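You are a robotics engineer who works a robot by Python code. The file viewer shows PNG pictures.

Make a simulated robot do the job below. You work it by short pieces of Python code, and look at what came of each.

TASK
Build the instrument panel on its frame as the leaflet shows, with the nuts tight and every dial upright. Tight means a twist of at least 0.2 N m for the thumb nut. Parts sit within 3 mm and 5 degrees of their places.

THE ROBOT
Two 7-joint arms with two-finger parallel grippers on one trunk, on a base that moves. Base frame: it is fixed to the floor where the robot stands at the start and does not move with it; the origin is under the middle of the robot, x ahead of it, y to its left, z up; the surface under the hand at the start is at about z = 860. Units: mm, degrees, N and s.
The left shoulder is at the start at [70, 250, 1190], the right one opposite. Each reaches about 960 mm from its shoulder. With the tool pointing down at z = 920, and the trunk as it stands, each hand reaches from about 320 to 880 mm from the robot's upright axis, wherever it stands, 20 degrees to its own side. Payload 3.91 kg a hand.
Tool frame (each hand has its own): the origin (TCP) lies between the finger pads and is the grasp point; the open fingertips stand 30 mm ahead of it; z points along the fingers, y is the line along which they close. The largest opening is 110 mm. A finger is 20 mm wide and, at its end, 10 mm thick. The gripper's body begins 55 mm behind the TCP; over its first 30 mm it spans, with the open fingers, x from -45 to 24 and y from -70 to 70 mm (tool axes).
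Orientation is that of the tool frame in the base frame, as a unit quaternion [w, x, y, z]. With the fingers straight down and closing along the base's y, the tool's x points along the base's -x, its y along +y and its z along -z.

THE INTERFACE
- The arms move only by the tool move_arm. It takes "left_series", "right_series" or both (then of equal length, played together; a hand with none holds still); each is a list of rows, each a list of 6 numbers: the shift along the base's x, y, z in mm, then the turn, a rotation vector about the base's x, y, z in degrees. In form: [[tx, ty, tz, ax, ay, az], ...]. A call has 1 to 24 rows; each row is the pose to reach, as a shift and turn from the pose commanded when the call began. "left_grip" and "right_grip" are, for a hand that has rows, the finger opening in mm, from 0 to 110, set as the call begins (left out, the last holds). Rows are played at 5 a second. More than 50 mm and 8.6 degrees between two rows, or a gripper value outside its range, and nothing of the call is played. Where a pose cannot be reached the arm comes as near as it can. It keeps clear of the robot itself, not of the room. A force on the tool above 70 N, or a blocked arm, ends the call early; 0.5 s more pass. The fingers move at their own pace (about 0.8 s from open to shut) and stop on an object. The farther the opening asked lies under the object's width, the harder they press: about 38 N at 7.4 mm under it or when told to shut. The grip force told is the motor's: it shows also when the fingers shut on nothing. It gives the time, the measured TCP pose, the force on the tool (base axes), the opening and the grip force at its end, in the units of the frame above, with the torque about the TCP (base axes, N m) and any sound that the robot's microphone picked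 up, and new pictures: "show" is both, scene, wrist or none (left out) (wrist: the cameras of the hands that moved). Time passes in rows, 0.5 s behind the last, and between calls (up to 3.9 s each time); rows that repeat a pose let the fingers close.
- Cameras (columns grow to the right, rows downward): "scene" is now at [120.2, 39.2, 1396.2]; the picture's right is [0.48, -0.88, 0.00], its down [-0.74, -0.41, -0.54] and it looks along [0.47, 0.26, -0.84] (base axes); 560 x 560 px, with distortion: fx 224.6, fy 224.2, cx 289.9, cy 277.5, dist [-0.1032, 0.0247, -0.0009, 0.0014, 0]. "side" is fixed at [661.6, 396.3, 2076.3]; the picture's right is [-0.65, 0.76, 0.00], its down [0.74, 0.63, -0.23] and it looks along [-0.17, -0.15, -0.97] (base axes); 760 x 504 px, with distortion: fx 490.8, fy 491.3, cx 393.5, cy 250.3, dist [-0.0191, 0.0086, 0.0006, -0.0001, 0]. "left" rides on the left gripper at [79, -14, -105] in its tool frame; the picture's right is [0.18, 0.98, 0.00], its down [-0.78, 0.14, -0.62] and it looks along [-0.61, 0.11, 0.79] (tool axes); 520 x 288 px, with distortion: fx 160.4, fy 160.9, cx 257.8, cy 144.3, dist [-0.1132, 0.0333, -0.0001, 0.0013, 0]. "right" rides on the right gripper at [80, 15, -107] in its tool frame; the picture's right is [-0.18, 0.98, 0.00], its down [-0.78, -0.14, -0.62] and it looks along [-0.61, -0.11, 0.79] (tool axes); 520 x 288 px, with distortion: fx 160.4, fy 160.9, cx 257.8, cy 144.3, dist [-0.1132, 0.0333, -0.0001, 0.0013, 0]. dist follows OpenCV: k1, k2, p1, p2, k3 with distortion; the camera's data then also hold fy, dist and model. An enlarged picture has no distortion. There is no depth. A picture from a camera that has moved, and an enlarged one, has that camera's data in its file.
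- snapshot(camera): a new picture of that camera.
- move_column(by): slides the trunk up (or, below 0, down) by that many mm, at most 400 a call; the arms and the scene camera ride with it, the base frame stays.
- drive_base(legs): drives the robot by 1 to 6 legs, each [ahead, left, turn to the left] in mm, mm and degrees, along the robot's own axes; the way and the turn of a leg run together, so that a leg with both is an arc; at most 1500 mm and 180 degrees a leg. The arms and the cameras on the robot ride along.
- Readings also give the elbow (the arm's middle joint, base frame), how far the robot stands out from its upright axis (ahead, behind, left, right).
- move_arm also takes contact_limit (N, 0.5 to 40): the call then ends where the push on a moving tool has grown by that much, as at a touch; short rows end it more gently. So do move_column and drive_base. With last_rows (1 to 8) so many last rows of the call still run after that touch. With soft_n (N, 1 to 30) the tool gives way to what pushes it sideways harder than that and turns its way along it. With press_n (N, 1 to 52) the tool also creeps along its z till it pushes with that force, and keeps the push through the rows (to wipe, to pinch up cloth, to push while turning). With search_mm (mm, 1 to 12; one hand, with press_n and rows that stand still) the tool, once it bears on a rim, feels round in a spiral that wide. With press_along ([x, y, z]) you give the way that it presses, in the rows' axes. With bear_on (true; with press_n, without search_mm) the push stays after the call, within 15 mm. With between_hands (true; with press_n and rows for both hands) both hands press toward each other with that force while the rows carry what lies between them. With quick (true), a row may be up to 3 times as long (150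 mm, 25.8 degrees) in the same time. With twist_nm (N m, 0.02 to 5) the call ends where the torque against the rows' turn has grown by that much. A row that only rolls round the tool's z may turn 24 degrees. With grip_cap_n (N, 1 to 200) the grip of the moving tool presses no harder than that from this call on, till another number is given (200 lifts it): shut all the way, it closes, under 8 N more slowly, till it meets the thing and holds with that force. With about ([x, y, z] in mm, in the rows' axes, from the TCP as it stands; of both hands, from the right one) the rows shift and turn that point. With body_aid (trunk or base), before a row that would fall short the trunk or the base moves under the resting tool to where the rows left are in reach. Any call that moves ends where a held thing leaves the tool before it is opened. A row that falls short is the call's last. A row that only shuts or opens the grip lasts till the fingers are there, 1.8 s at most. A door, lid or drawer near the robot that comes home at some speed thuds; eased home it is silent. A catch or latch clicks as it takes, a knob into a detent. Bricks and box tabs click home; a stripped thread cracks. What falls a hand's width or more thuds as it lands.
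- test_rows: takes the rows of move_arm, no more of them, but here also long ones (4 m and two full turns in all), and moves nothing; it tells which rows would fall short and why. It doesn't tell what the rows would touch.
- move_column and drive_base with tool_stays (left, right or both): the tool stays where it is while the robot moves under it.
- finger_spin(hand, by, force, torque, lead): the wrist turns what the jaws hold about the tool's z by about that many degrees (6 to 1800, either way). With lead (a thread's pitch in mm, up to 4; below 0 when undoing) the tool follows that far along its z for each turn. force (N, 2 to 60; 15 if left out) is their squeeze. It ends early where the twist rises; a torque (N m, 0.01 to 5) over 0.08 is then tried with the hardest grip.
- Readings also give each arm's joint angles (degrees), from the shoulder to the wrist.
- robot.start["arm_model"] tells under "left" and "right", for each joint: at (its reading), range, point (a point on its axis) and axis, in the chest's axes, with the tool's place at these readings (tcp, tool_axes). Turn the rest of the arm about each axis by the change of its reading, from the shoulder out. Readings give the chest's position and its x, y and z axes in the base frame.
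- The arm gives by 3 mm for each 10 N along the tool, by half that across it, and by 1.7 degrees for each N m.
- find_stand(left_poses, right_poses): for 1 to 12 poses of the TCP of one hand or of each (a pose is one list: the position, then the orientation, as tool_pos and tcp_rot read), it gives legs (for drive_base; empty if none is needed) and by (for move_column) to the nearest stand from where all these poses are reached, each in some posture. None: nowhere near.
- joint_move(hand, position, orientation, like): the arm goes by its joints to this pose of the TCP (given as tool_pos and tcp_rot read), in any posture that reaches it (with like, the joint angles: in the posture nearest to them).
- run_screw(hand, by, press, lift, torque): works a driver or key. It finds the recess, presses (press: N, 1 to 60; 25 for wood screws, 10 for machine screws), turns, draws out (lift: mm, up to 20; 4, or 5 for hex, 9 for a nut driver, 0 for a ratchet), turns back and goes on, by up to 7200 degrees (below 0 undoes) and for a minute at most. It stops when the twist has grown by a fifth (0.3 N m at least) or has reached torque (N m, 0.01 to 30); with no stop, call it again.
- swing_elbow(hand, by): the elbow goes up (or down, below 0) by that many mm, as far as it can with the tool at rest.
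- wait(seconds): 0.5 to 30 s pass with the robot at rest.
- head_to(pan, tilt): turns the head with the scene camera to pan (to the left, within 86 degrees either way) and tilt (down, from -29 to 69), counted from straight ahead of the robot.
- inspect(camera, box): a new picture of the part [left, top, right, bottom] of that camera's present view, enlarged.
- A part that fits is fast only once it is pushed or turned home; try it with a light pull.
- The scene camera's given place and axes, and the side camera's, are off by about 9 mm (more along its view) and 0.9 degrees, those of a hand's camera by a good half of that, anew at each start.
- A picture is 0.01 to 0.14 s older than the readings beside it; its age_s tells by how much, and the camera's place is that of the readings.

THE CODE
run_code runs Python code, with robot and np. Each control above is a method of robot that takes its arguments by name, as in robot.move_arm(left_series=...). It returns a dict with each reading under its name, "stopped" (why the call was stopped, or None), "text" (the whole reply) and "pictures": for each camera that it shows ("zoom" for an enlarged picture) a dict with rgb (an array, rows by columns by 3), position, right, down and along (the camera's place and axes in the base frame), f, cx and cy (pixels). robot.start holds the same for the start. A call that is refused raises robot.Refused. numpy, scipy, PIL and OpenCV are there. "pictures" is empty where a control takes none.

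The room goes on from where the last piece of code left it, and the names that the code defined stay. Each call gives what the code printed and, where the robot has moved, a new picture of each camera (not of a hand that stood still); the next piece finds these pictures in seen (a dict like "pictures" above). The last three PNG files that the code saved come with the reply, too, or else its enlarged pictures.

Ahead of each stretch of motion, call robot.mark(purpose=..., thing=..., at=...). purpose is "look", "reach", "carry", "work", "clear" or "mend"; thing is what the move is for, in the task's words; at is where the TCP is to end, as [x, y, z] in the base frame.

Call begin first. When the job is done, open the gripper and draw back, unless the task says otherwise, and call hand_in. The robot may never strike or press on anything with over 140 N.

Request:
begin()

```text
The code runs in /workdir/runs/start0.
clock: 0.0
left_tool_pos: [330.0, 473.8, 1202.0]
left_tcp_rot: [0.0, 0.001, 1.0, -0.001]
left_force: [0.3, 0.5, -0.7]
left_ft_torque: [-0.01, -0.01, 0.0]
left_width: 109.9
left_gripper_force: 0.1
left_joint angles: [33.6, 118.4, -14.1, 124.2, 122.0, -94.1, 23.6]
left_elbow: [-16.1, 603.2, 1355.1]
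right_tool_pos: [341.7, 61.6, 1187.4]
right_tcp_rot: [0.0, 0.0, 1.0, 0.0]
right_force: [-0.3, 0.6, 0.2]
right_ft_torque: [0.03, 0.01, 0.0]
right_width: 110.2
right_gripper_force: 0.1
right_joint angles: [133.1, 10.3, -97.2, 114.5, -49.9, 75.4, -84.0]
right_elbow: [363.3, -302.6, 1458.5]
trunk travel left (down, up): [-625.0, 315.0]
robot x, y, heading: [0.5, -1.5, -0.0]
stands out: [441.0, 290.0, 691.0, 368.0]
chest position: [2.1, 3.3, 1190.1]
chest axes: [[1.0, 0.0, -0.0022], [0.0, 1.0, -0.0018], [0.0022, 0.0018, 1.0]]
head pan, tilt: [28.7, 57.4]
at 0 s; pictures: scene, right, left, side
```

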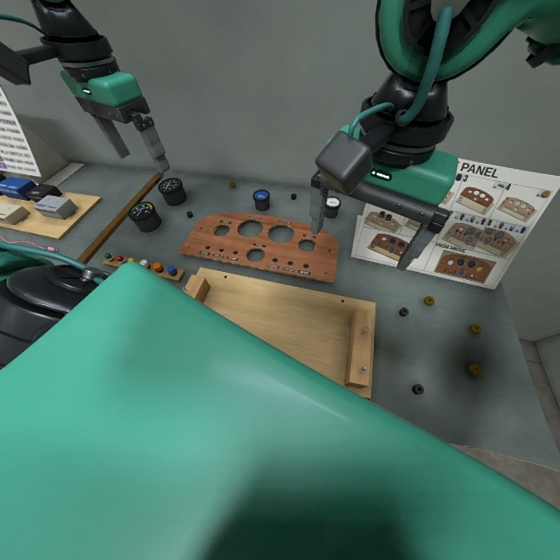

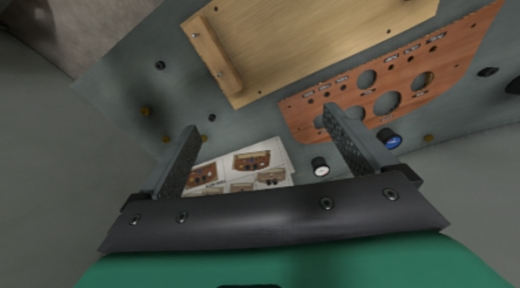

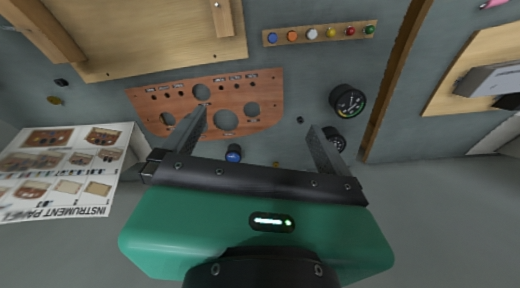

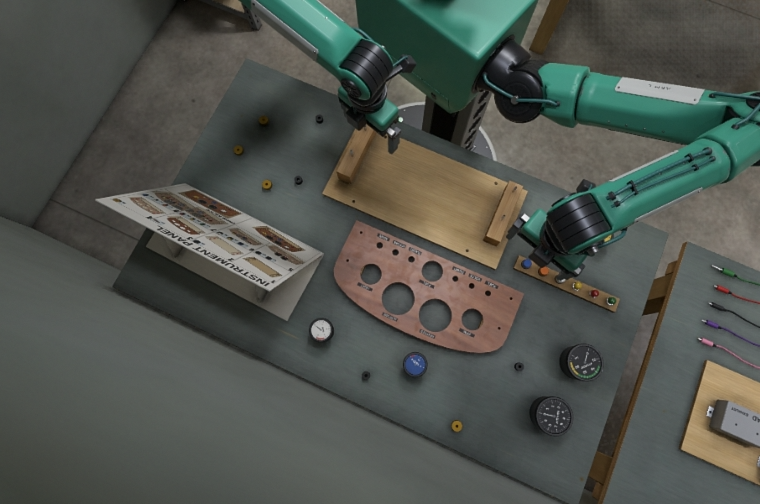

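```python
import os, json
print(os.getcwd(), os.listdir('.'))
print(robot.start.keys())
print(robot.start['text'] if 'text' in robot.start else '')
print(robot.start['arm_model'])
r=robot.inspect(camera='scene', box=[350,140,560,300])
print(r['text'])
print({k:v for k,v in r['pictures']['zoom'].items() if k!='rgb'}, r['pictures']['zoom']['rgb'].shape)
r=robot.inspect(camera='side', box=[90,170,330,330])
r=robot.inspect(camera='left', box=[0,110,150,230])
```

```text
/workdir/runs/start0 ['now.json', '.link', '.new', '.mark', '.shown', 'printed.txt', 'pics']
dict_keys(['stopped', 'text', 'clock', 'left_tool_pos', 'left_tcp_rot', 'left_force', 'left_ft_torque', 'left_width', 'left_gripper_force', 'left_joint angles', 'left_elbow', 'right_tool_pos', 'right_tcp_rot', 'right_force', 'right_ft_torque', 'right_width', 'right_gripper_force', 'right_joint angles', 'right_elbow', 'trunk travel left (down, up)', 'robot x, y, heading', 'stands out', 'chest position', 'chest axes', 'head pan, tilt', 'pictures', 'arm_model'])
clock: 0.0
left_tool_pos: [330.0, 473.8, 1202.0]
left_tcp_rot: [0.0, 0.001, 1.0, -0.001]
left_force: [0.3, 0.5, -0.7]
left_ft_torque: [-0.01, -0.01, 0.0]
left_width: 109.9
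left_gripper_force: 0.1
left_joint angles: [33.6, 118.4, -14.1, 124.2, 122.0, -94.1, 23.6]
left_elbow: [-16.1, 603.2, 1355.1]
right_tool_pos: [341.7, 61.6, 1187.4]
right_tcp_rot: [0.0, 0.0, 1.0, 0.0]
right_force: [-0.3, 0.6, 0.2]
right_ft_torque: [0.03, 0.01, 0.0]
right_width: 110.2
right_gripper_force: 0.1
right_joint angles: [133.1, 10.3, -97.2, 114.5, -49.9, 75.4, -84.0]
right_elbow: [363.3, -302.6, 1458.5]
trunk travel left (down, up): [-625.0, 315.0]
robot x, y, heading: [0.5, -1.5, -0.0]
stands out: [441.0, 290.0, 691.0, 368.0]
chest position: [2.1, 3.3, 1190.1]
chest axes: [[1.0, 0.0, -0.0022], [0.0, 1.0, -0.0018], [0.0022, 0.0018, 1.0]]
head pan, tilt: [28.7, 57.4]
{'left': {'at': [33.57, 118.41, -14.1, 124.25, 121.97, -94.12, 23.59], 'range': [[-66.0, 170.0], [-23.0, 147.0], [-147.0, 147.0], [2.0, 144.0], [-164.0, 164.0], [-115.0, 115.0], [-172.0, 172.0]], 'point': [[67.3, 172.3, 0.8], [67.3, 247.9, 0.9], [35.7, 353.3, 48.6], [-19.7, 601.7, 167.1], [94.5, 570.3, 186.5], [324.5, 469.8, 205.1], [324.6, 469.9, 150.1]], 'axis': [[0.0, -1.0, -0.0018], [0.832, -0.001, 0.5548], [0.2639, -0.8789, -0.3974], [0.2706, 0.4629, -0.8441], [-0.9138, 0.3993, -0.0739], [-0.4002, -0.9164, -0.0037], [-0.0034, -0.0025, 1.0]], 'slides': [False, False, False, False, False, False, False], 'tcp': [325.1, 470.3, 15.1], 'tool_axes': [[-1.0, 0.0, -0.0034], [0.0, 1.0, 0.0025], [0.0034, 0.0025, -1.0]]}, 'right': {'at': [133.12, 10.32, -97.21, 114.49, -49.89, 75.37, -83.98], 'range': [[-66.0, 170.0], [-23.0, 147.0], [-147.0, 147.0], [2.0, 144.0], [-164.0, 164.0], [-115.0, 115.0], [-172.0, 172.0]], 'point': [[67.3, -176.5, 0.2], [67.3, -252.1, 0.0], [153.3, -273.8, 80.9], [358.3, -304.7, 270.2], [361.1, -185.9, 253.1], [335.7, 56.4, 190.2], [335.9, 56.5, 135.2]], 'axis': [[0.0, -1.0, -0.0018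], [0.6852, 0.0013, -0.7284], [0.7166, -0.1803, 0.6738], [-0.6634, 0.1221, 0.7382], [-0.1011, 0.9629, -0.25], [-0.9944, -0.1053, -0.0035], [0.0032, 0.003, -1.0]], 'slides': [False, False, False, False, False, False, False], 'tcp': [336.3, 56.9, 0.2], 'tool_axes': [[-1.0, -0.0005, -0.0032], [-0.0005, 1.0, 0.003], [0.0032, 0.003, -1.0]]}}
2.34 times; it has an f, cx and cy of its own
{'position': array([ 120.2,   39.2, 1396.2]), 'right': array([ 4.797e-01, -8.774e-01,  5.000e-04]), 'down': array([-0.7406, -0.4052, -0.536 ]), 'along': array([ 0.4705,  0.2567, -0.8442]), 'f': 524.8, 'cx': -141.5, 'cy': 428.7, 'age_s': 0.116} (560, 560, 3)
at 0 s; pictures: 002_zoom.png, 003_zoom.png, 004_zoom.png
```

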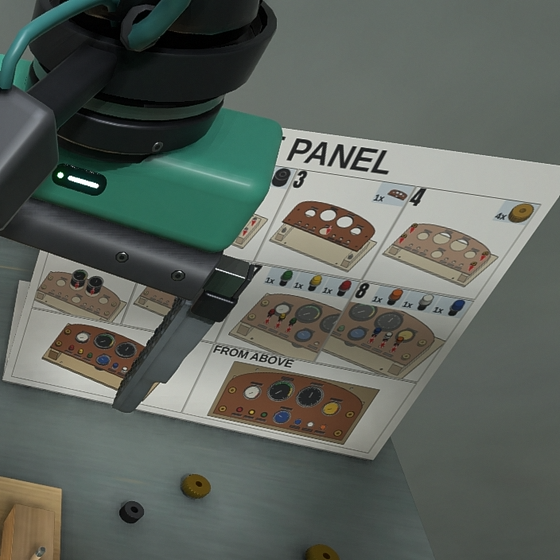

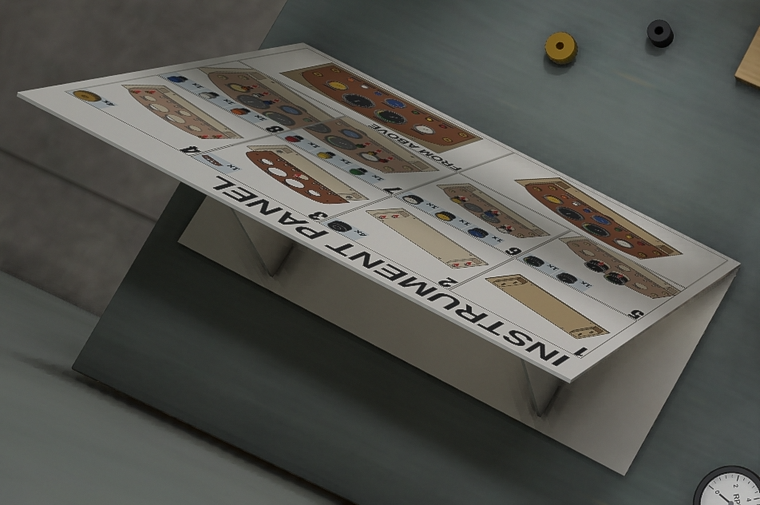

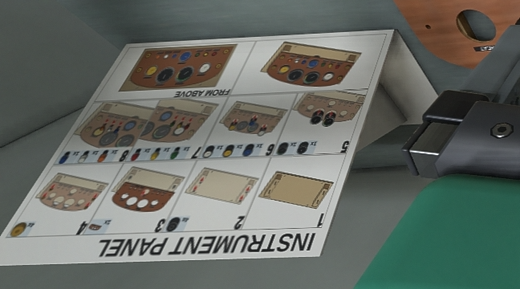

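```python
from PIL import Image
import cv2
def zoom(cam, box, name=None, rot=0, scale=1):
    r=robot.inspect(camera=cam, box=[int(b) for b in box])
    p=r['pictures']['zoom']
    if name:
        im=Image.fromarray(p['rgb'])
        if rot: im=im.rotate(rot,expand=True)
        if scale!=1: im=im.resize((int(im.width*scale),int(im.height*scale)),Image.LANCZOS)
        im.save(name)
    return p
a=zoom('left',[0,165,75,225],'a.png',180,2)
b=zoom('left',[50,165,125,225],'b.png',180,2)
c=zoom('left',[60,120,140,180],'c.png',180,2)
```

```text
at 0 s; pictures: a.png, b.png, c.png
```

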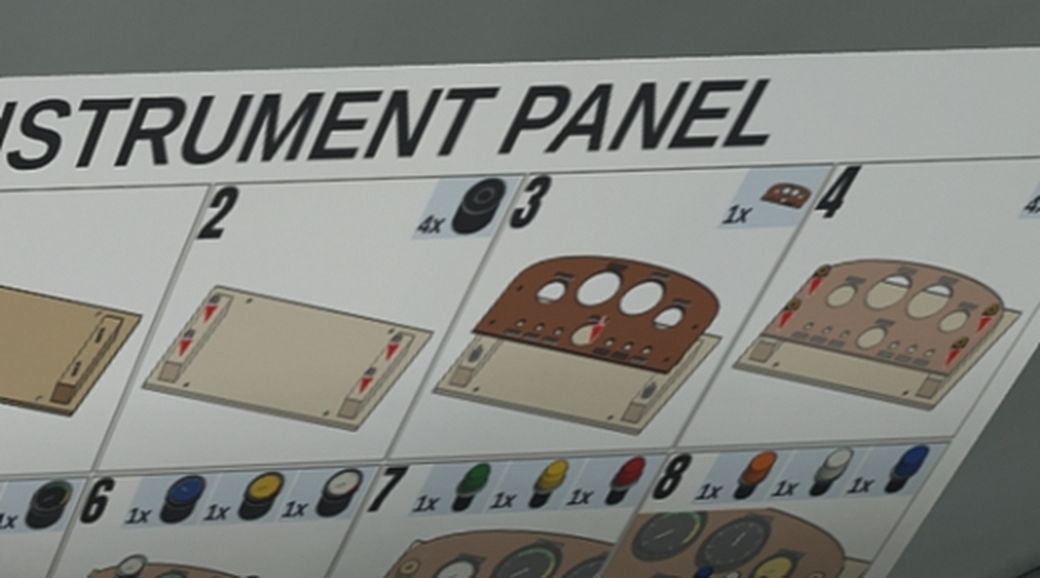

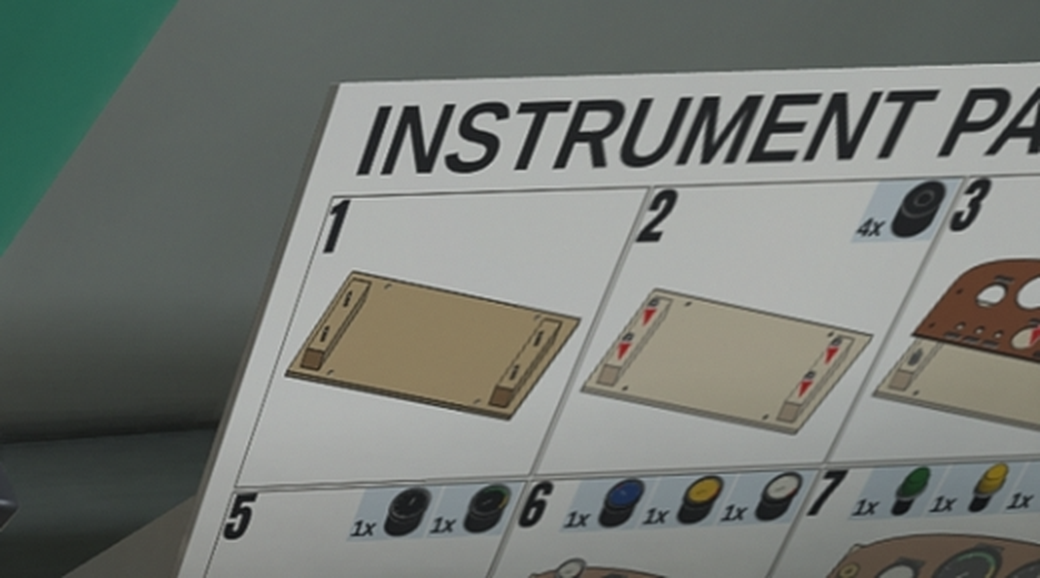

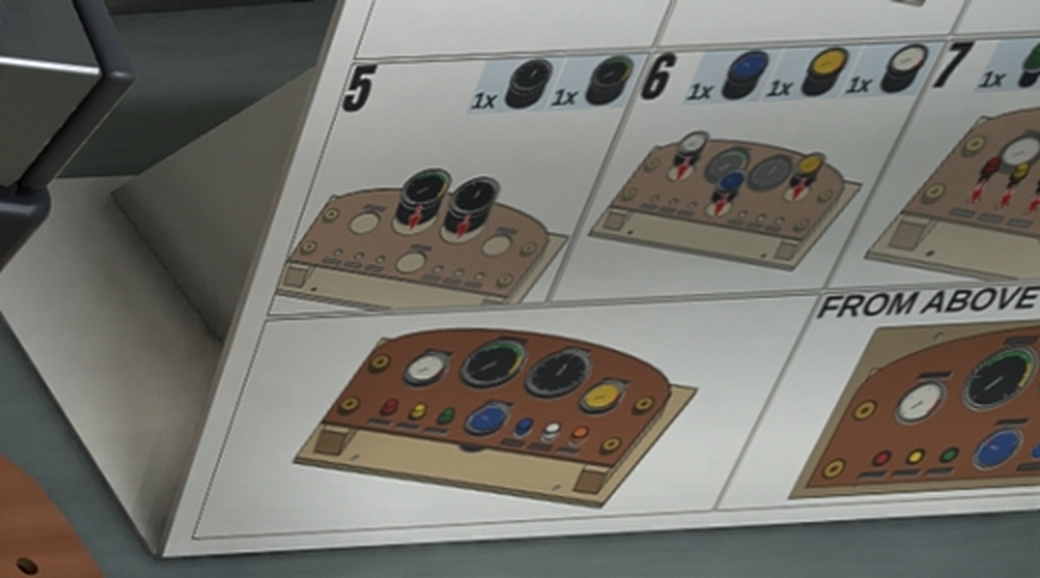

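```python
a=zoom('scene',[450,165,545,235],'a.png',0,1.8)
b=zoom('scene',[435,205,530,265],'b.png',0,1.8)
c=zoom('scene',[425,235,510,295],'c.png',0,1.8)
```

```text
at 0 s; pictures: a.png, b.png, c.png
```

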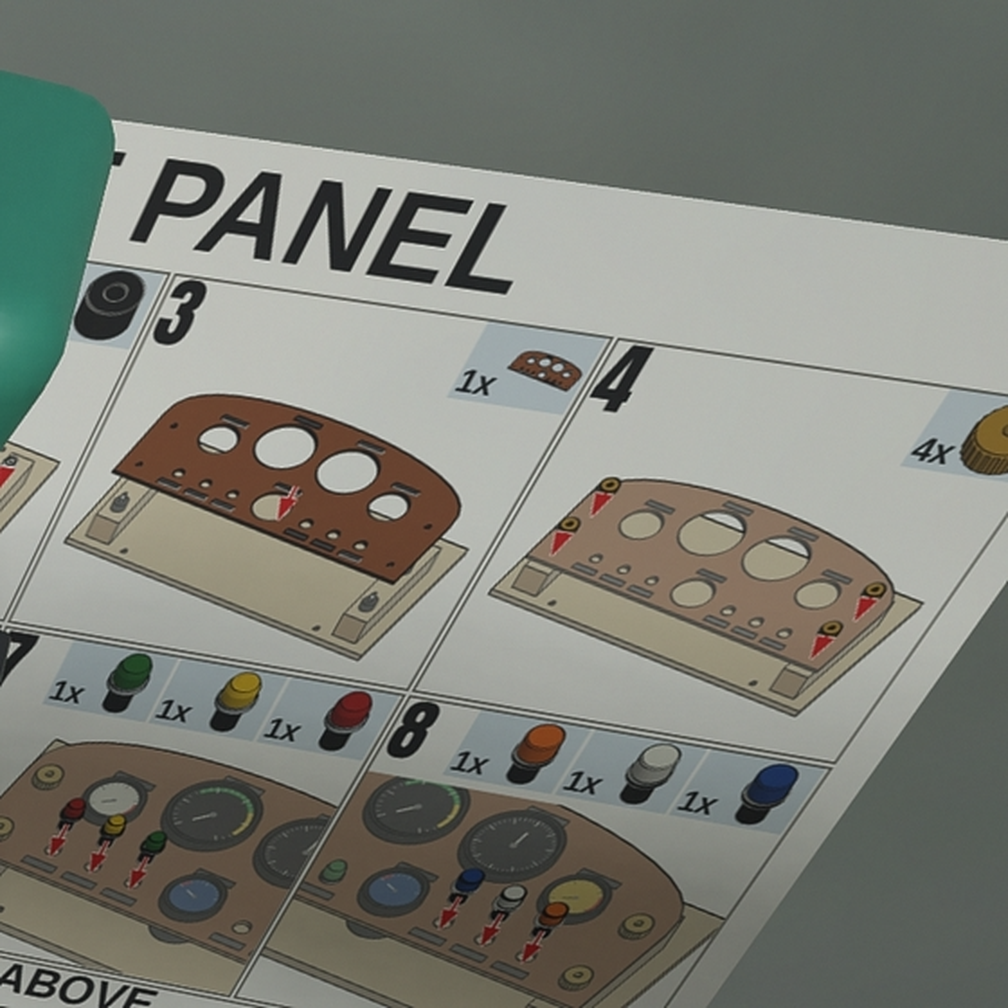

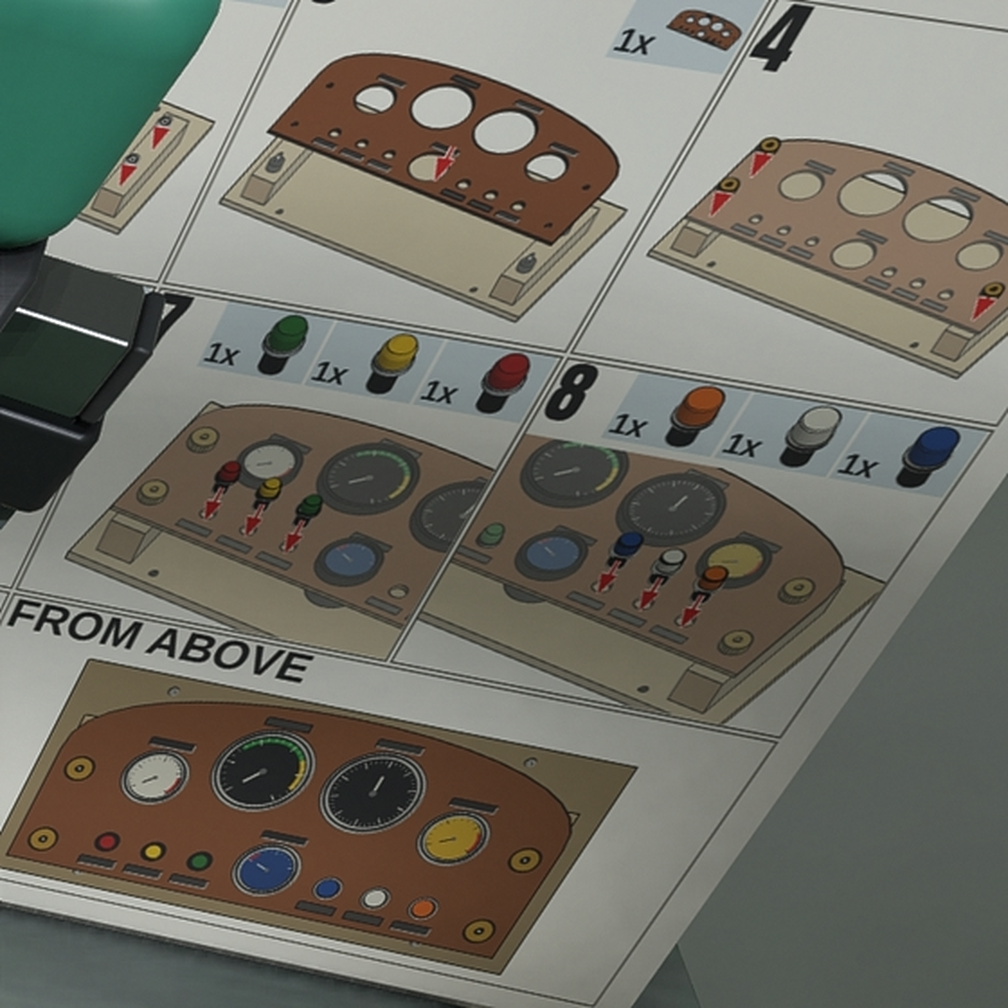

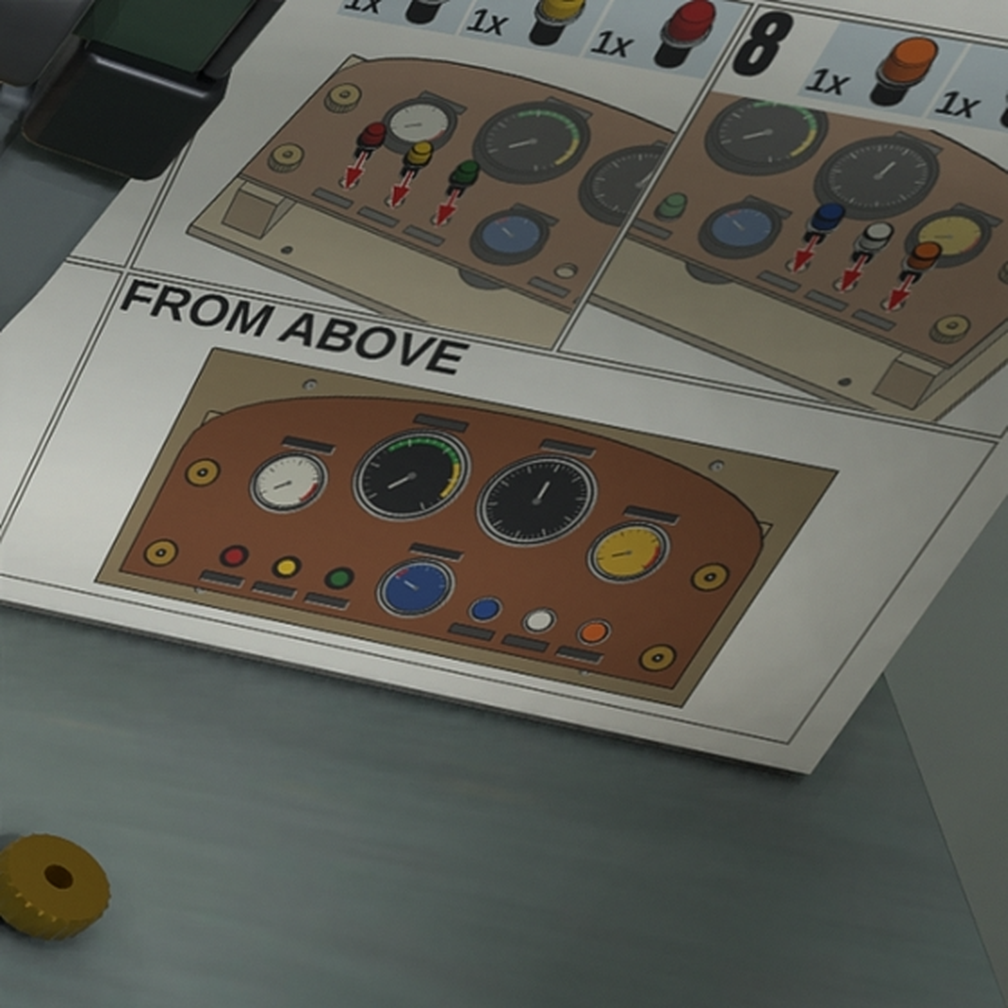

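```python
a=zoom('side',[300,100,560,280],'a.png',0,1.5)
b=zoom('side',[300,200,560,400],'b.png',0,1.5)
c=zoom('side',[430,230,660,460],'c.png',0,1.5)
```

```text
at 0 s; pictures: a.png, b.png, c.png
```

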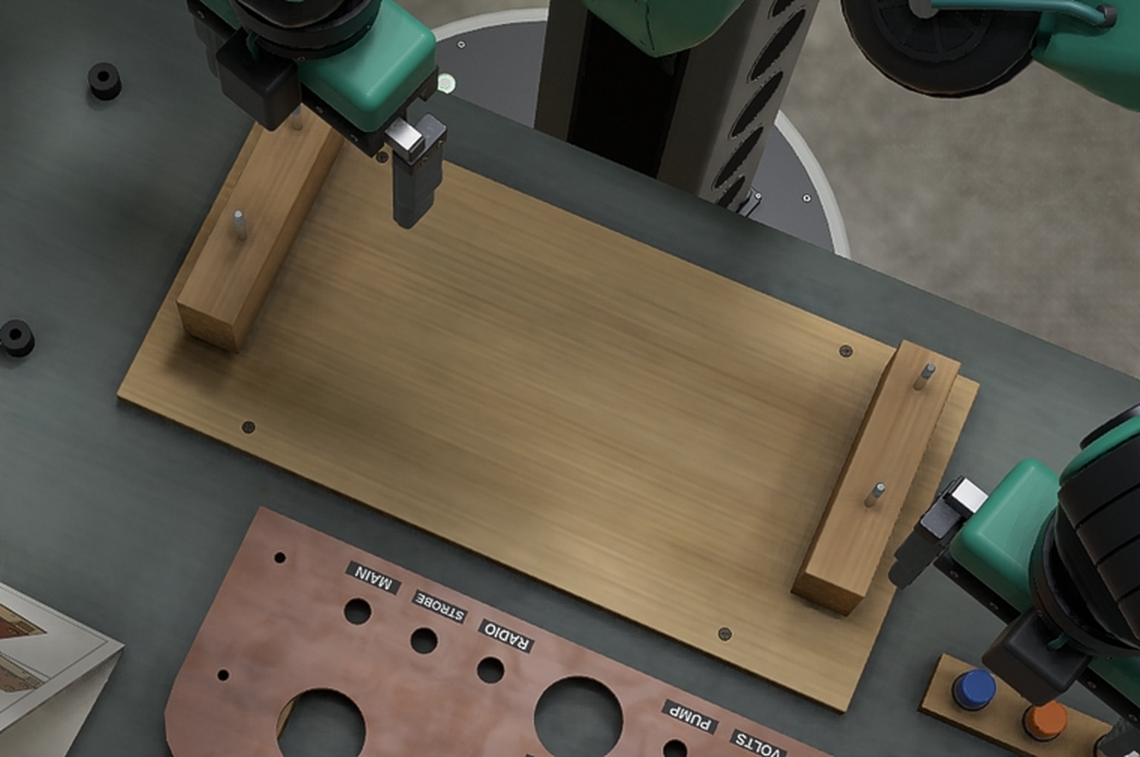

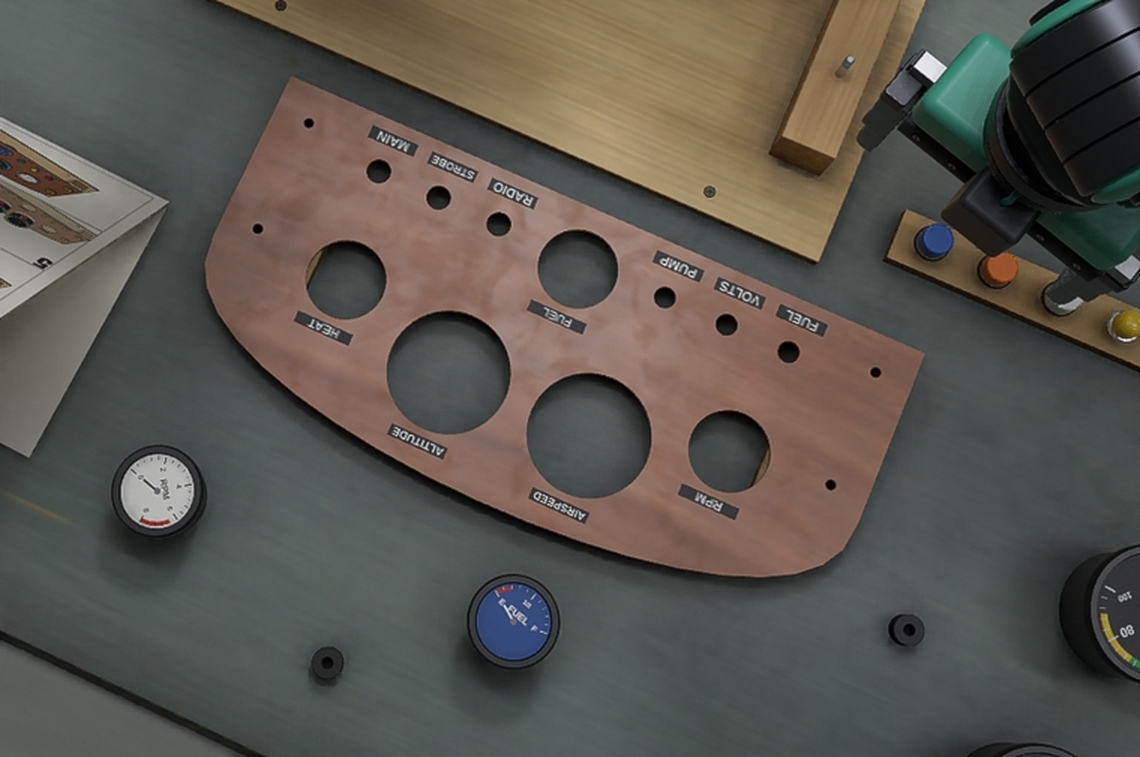

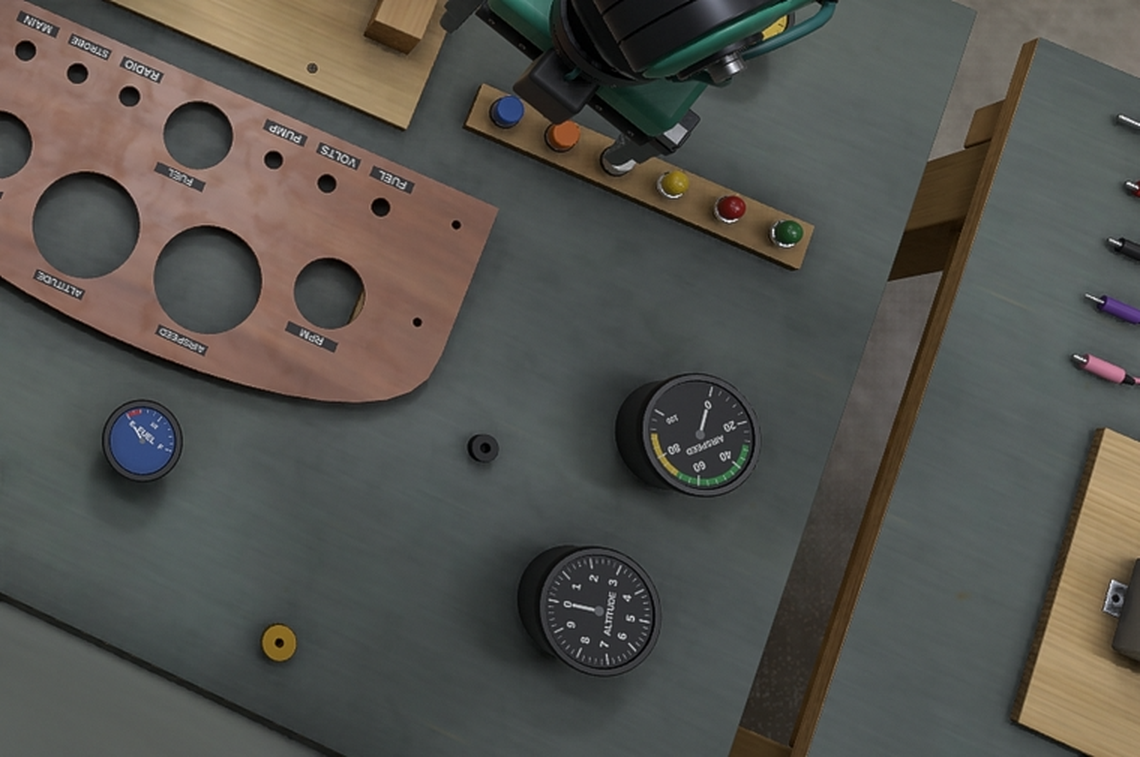

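```python
print({c:{k:v for k,v in p.items() if k!='rgb'} for c,p in robot.start['pictures'].items()})
def camR(p): return np.array([p['right'],p['down'],p['along']],float)
def Kof(p):
    return np.array([[p['f'],0,p['cx']],[0,p.get('fy',p['f']),p['cy']],[0,0,1.]])
def Dof(p): return np.array(p.get('dist',[0,0,0,0,0]),float) if p.get('dist') is not None else np.zeros(5)
def orth(R):
    U,S,Vt=np.linalg.svd(R); return U@Vt
def ray(p,uv):
    uv=np.array(uv,float).reshape(-1,1,2)
    n=cv2.undistortPointsIter(uv,Kof(p),Dof(p),None,None,(3,50,1e-9)).reshape(-1,2)
    d=np.c_[n,np.ones(len(n))]@orth(camR(p))
    return d/np.linalg.norm(d,axis=1,keepdims=True)
def onz(p,uv,z):
    d=ray(p,uv); o=np.array(p['position'],float)
    t=(z-o[2])/d[:,2]
    return o+d*t[:,None]
def proj(p,X):
    X=np.array(X,float).reshape(-1,3)
    c=(X-np.array(p['position'],float))@orth(camR(p)).T
    return cv2.projectPoints(c,np.zeros(3),np.zeros(3),Kof(p),Dof(p))[0].reshape(-1,2)
def ortho(p,x0,x1,y0,y1,z,s=1.0):
    # picture: up = +x, left = +y
    xs=np.arange(x1,x0,-1/s); ys=np.arange(y1,y0,-1/s)
    Y,X=np.meshgrid(ys,xs)
    P=np.stack([X,Y,np.full_like(X,z)],-1).reshape(-1,3)
    uv=proj(p,P).reshape(X.shape+(2,)).astype(np.float32)
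    return cv2.remap(p['rgb'],uv[...,0],uv[...,1],cv2.INTER_CUBIC)
def grid(im,x0,x1,y0,y1,s,step=100):
    im=im.copy()
    for x in np.arange(np.ceil(x0/step)*step,x1,step):
        r=int((x1-x)*s); cv2.line(im,(0,r),(im.shape[1],r),(255,255,0),1); cv2.putText(im,'%d'%x,(2,r-2),0,0.45,(255,255,0),1)
    for y in np.arange(np.ceil(y0/step)*step,y1,step):
        c=int((y1-y)*s); cv2.line(im,(c,0),(c,im.shape[0]),(0,255,255),1); cv2.putText(im,'%d'%y,(c+2,12),0,0.45,(0,255,255),1)
    return im
p=robot.start['pictures']['side']
im=ortho(p,-100,1000,-500,900,860,0.9)
Image.fromarray(grid(im,-100,1000,-500,900,0.9)).save('a.png')
p=robot.start['pictures']['scene']
im=ortho(p,-100,1000,-500,900,860,0.9)
Image.fromarray(grid(im,-100,1000,-500,900,0.9)).save('b.png')
```

```text
{'scene': {'position': array([ 120.2,   39.2, 1396.2]), 'right': array([ 4.797e-01, -8.774e-01,  5.000e-04]), 'down': array([-0.7406, -0.4052, -0.536 ]), 'along': array([ 0.4705,  0.2567, -0.8442]), 'f': 224.6, 'cx': 289.9, 'cy': 277.5, 'fy': 224.2, 'dist': array([-0.1032,  0.0247, -0.0009,  0.0014,  0.    ]), 'model': 'radial', 'age_s': 0.116}, 'right': {'position': array([ 262.2,   75.1, 1294.7]), 'right': array([ 1.78e-01,  9.84e-01, -1.00e-04]), 'down': array([ 0.7763, -0.1404,  0.6145]), 'along': array([ 0.6047, -0.1095, -0.7889]), 'f': 160.4, 'cx': 257.8, 'cy': 144.3, 'fy': 160.9, 'dist': array([-1.132e-01,  3.330e-02, -1.000e-04,  1.300e-03,  0.000e+00]), 'model': 'radial', 'age_s': 0.11}, 'left': {'position': array([ 250.9,  461. , 1307.5]), 'right': array([-0.1785,  0.9839, -0.0013]), 'down': array([0.7754, 0.1414, 0.6153]), 'along': array([ 0.6056,  0.1088, -0.7883]), 'f': 160.4, 'cx': 257.8, 'cy': 144.3, 'fy': 160.9, 'dist': array([-1.132e-01,  3.330e-02, -1.000e-04,  1.300e-03,  0.000e+00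]), 'model': 'radial', 'age_s': 0.092}, 'side': {'position': array([ 661.6,  396.3, 2076.3]), 'right': array([-0.6482,  0.7614,  0.    ]), 'down': array([ 0.7414,  0.6312, -0.2281]), 'along': array([-0.1737, -0.1478, -0.9736]), 'f': 490.8, 'cx': 393.5, 'cy': 250.3, 'fy': 491.3, 'dist': array([-0.0191,  0.0086,  0.0006, -0.0001,  0.    ]), 'model': 'radial', 'age_s': 0.103}}
at 0 s; pictures: a.png, b.png
```

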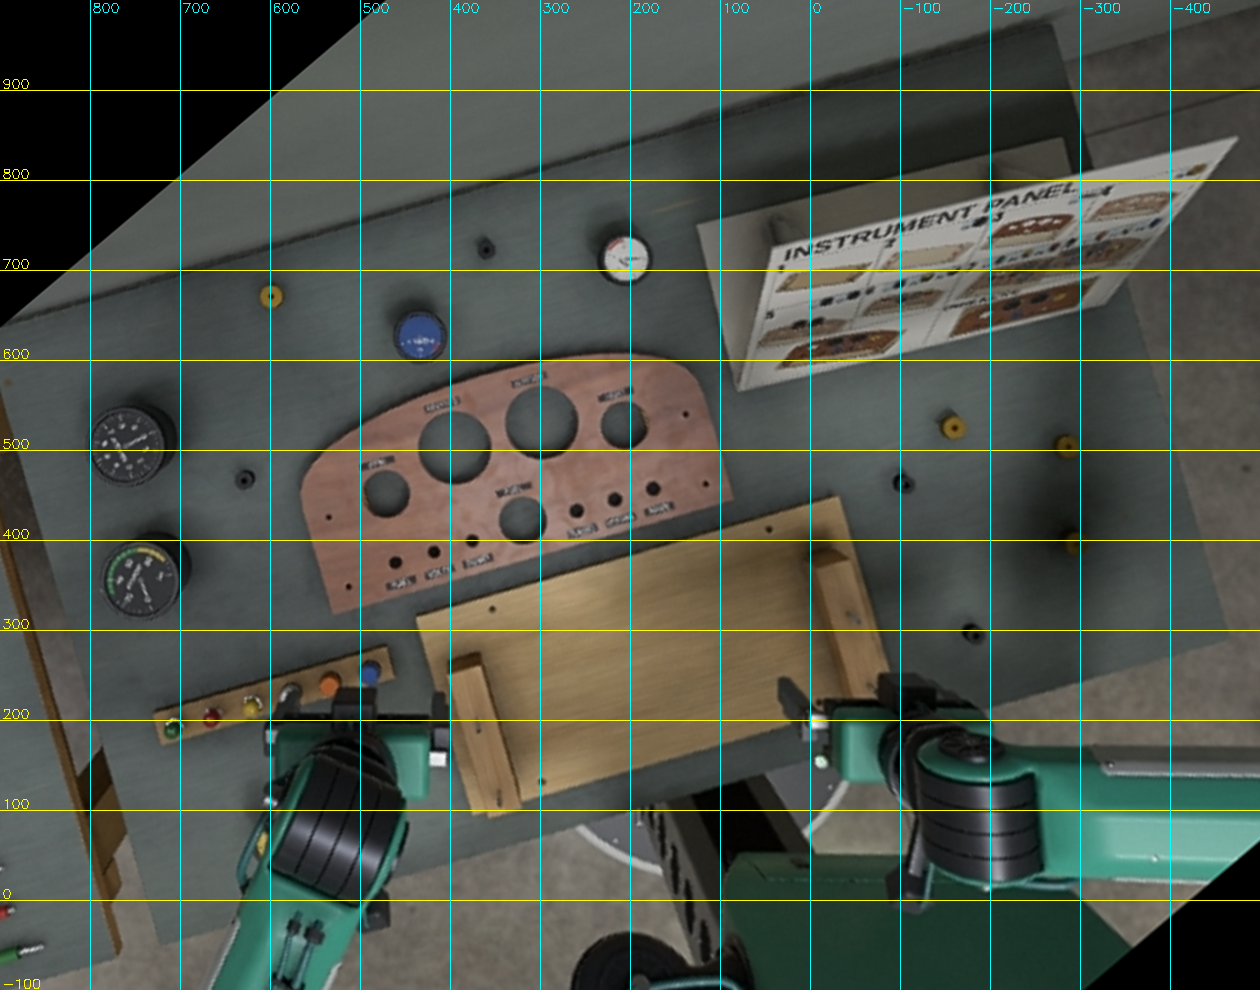

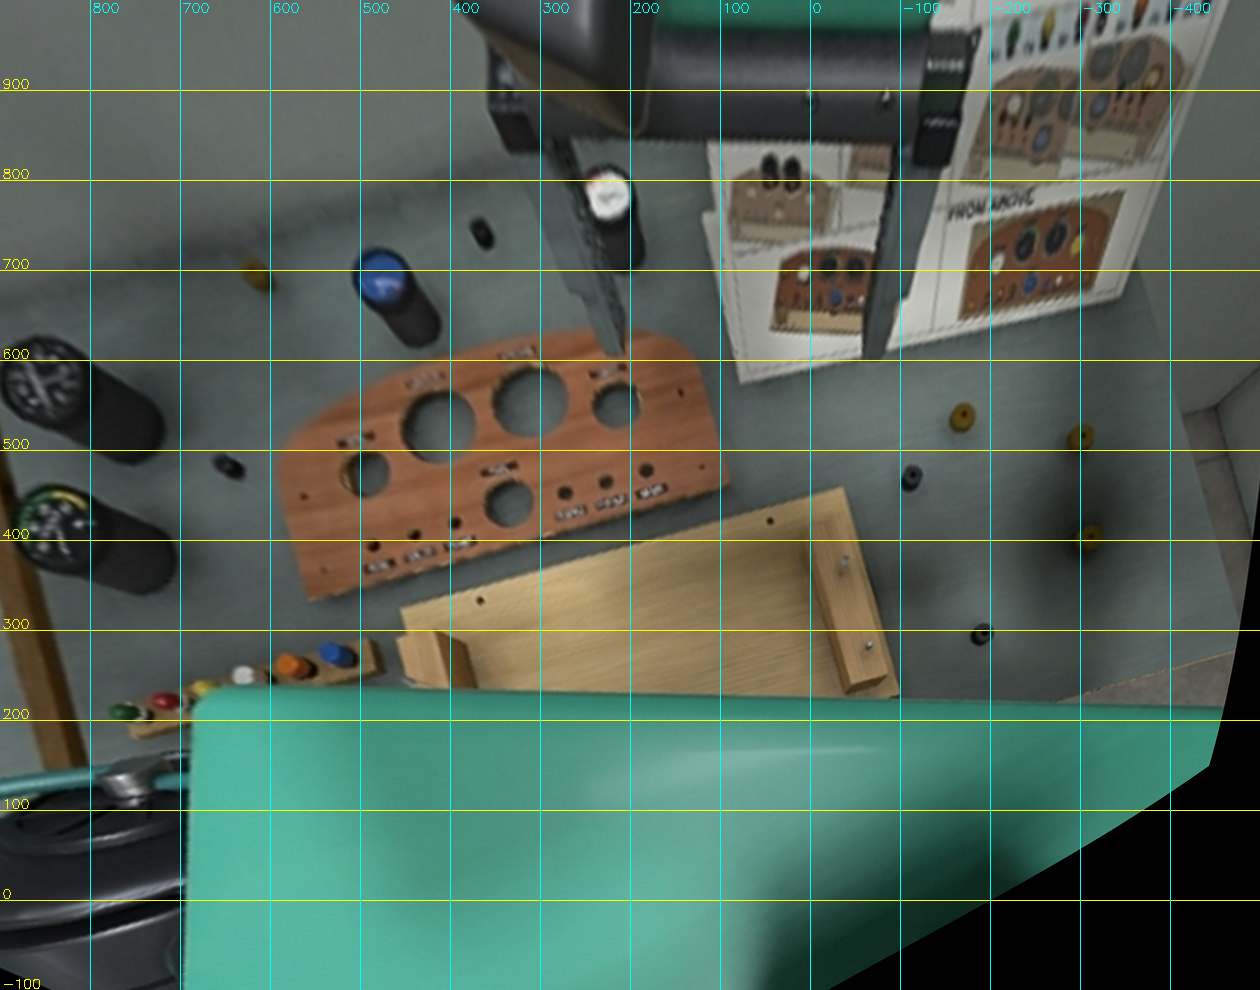

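```python
a=zoom('left',[150,95,240,175],'a.png',0,2)
b=zoom('left',[285,110,375,190],'b.png',0,2)
c=zoom('left',[255,5,385,60],'c.png',0,2)
```

```text
at 0 s; pictures: a.png, b.png, c.png
```

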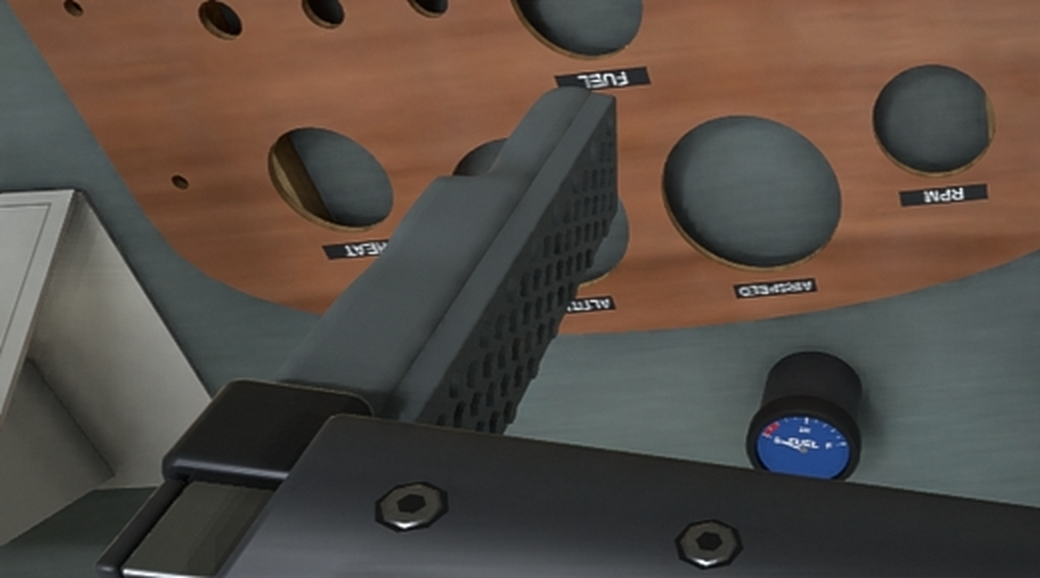

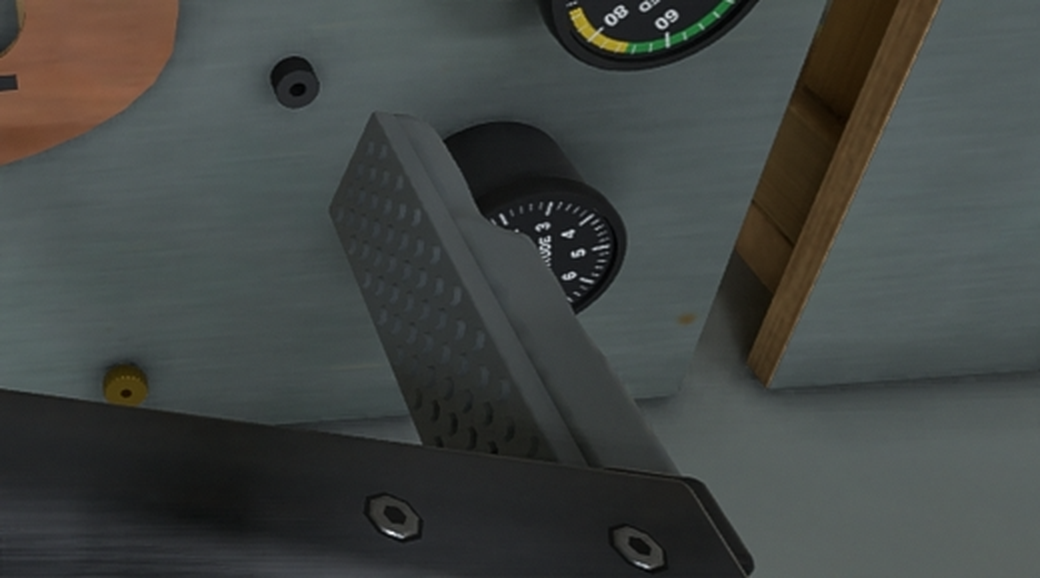

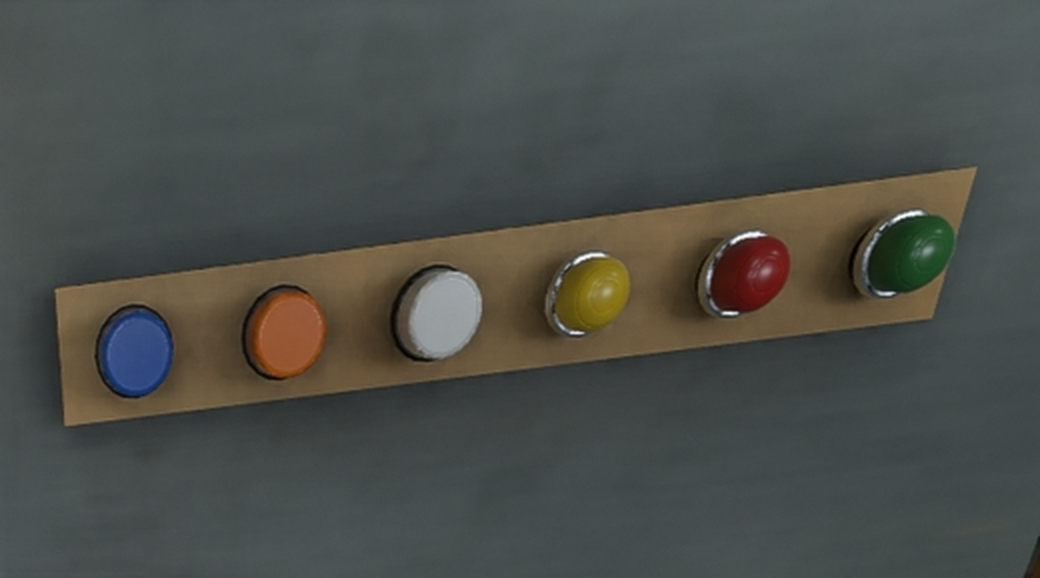

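```python
a=zoom('scene',[335,290,435,400],'a.png',0,1.8)
b=zoom('scene',[115,160,215,260],'b.png',0,1.8)
c=zoom('scene',[100,225,200,310],'c.png',0,1.8)
```

```text
at 0 s; pictures: a.png, b.png, c.png
```

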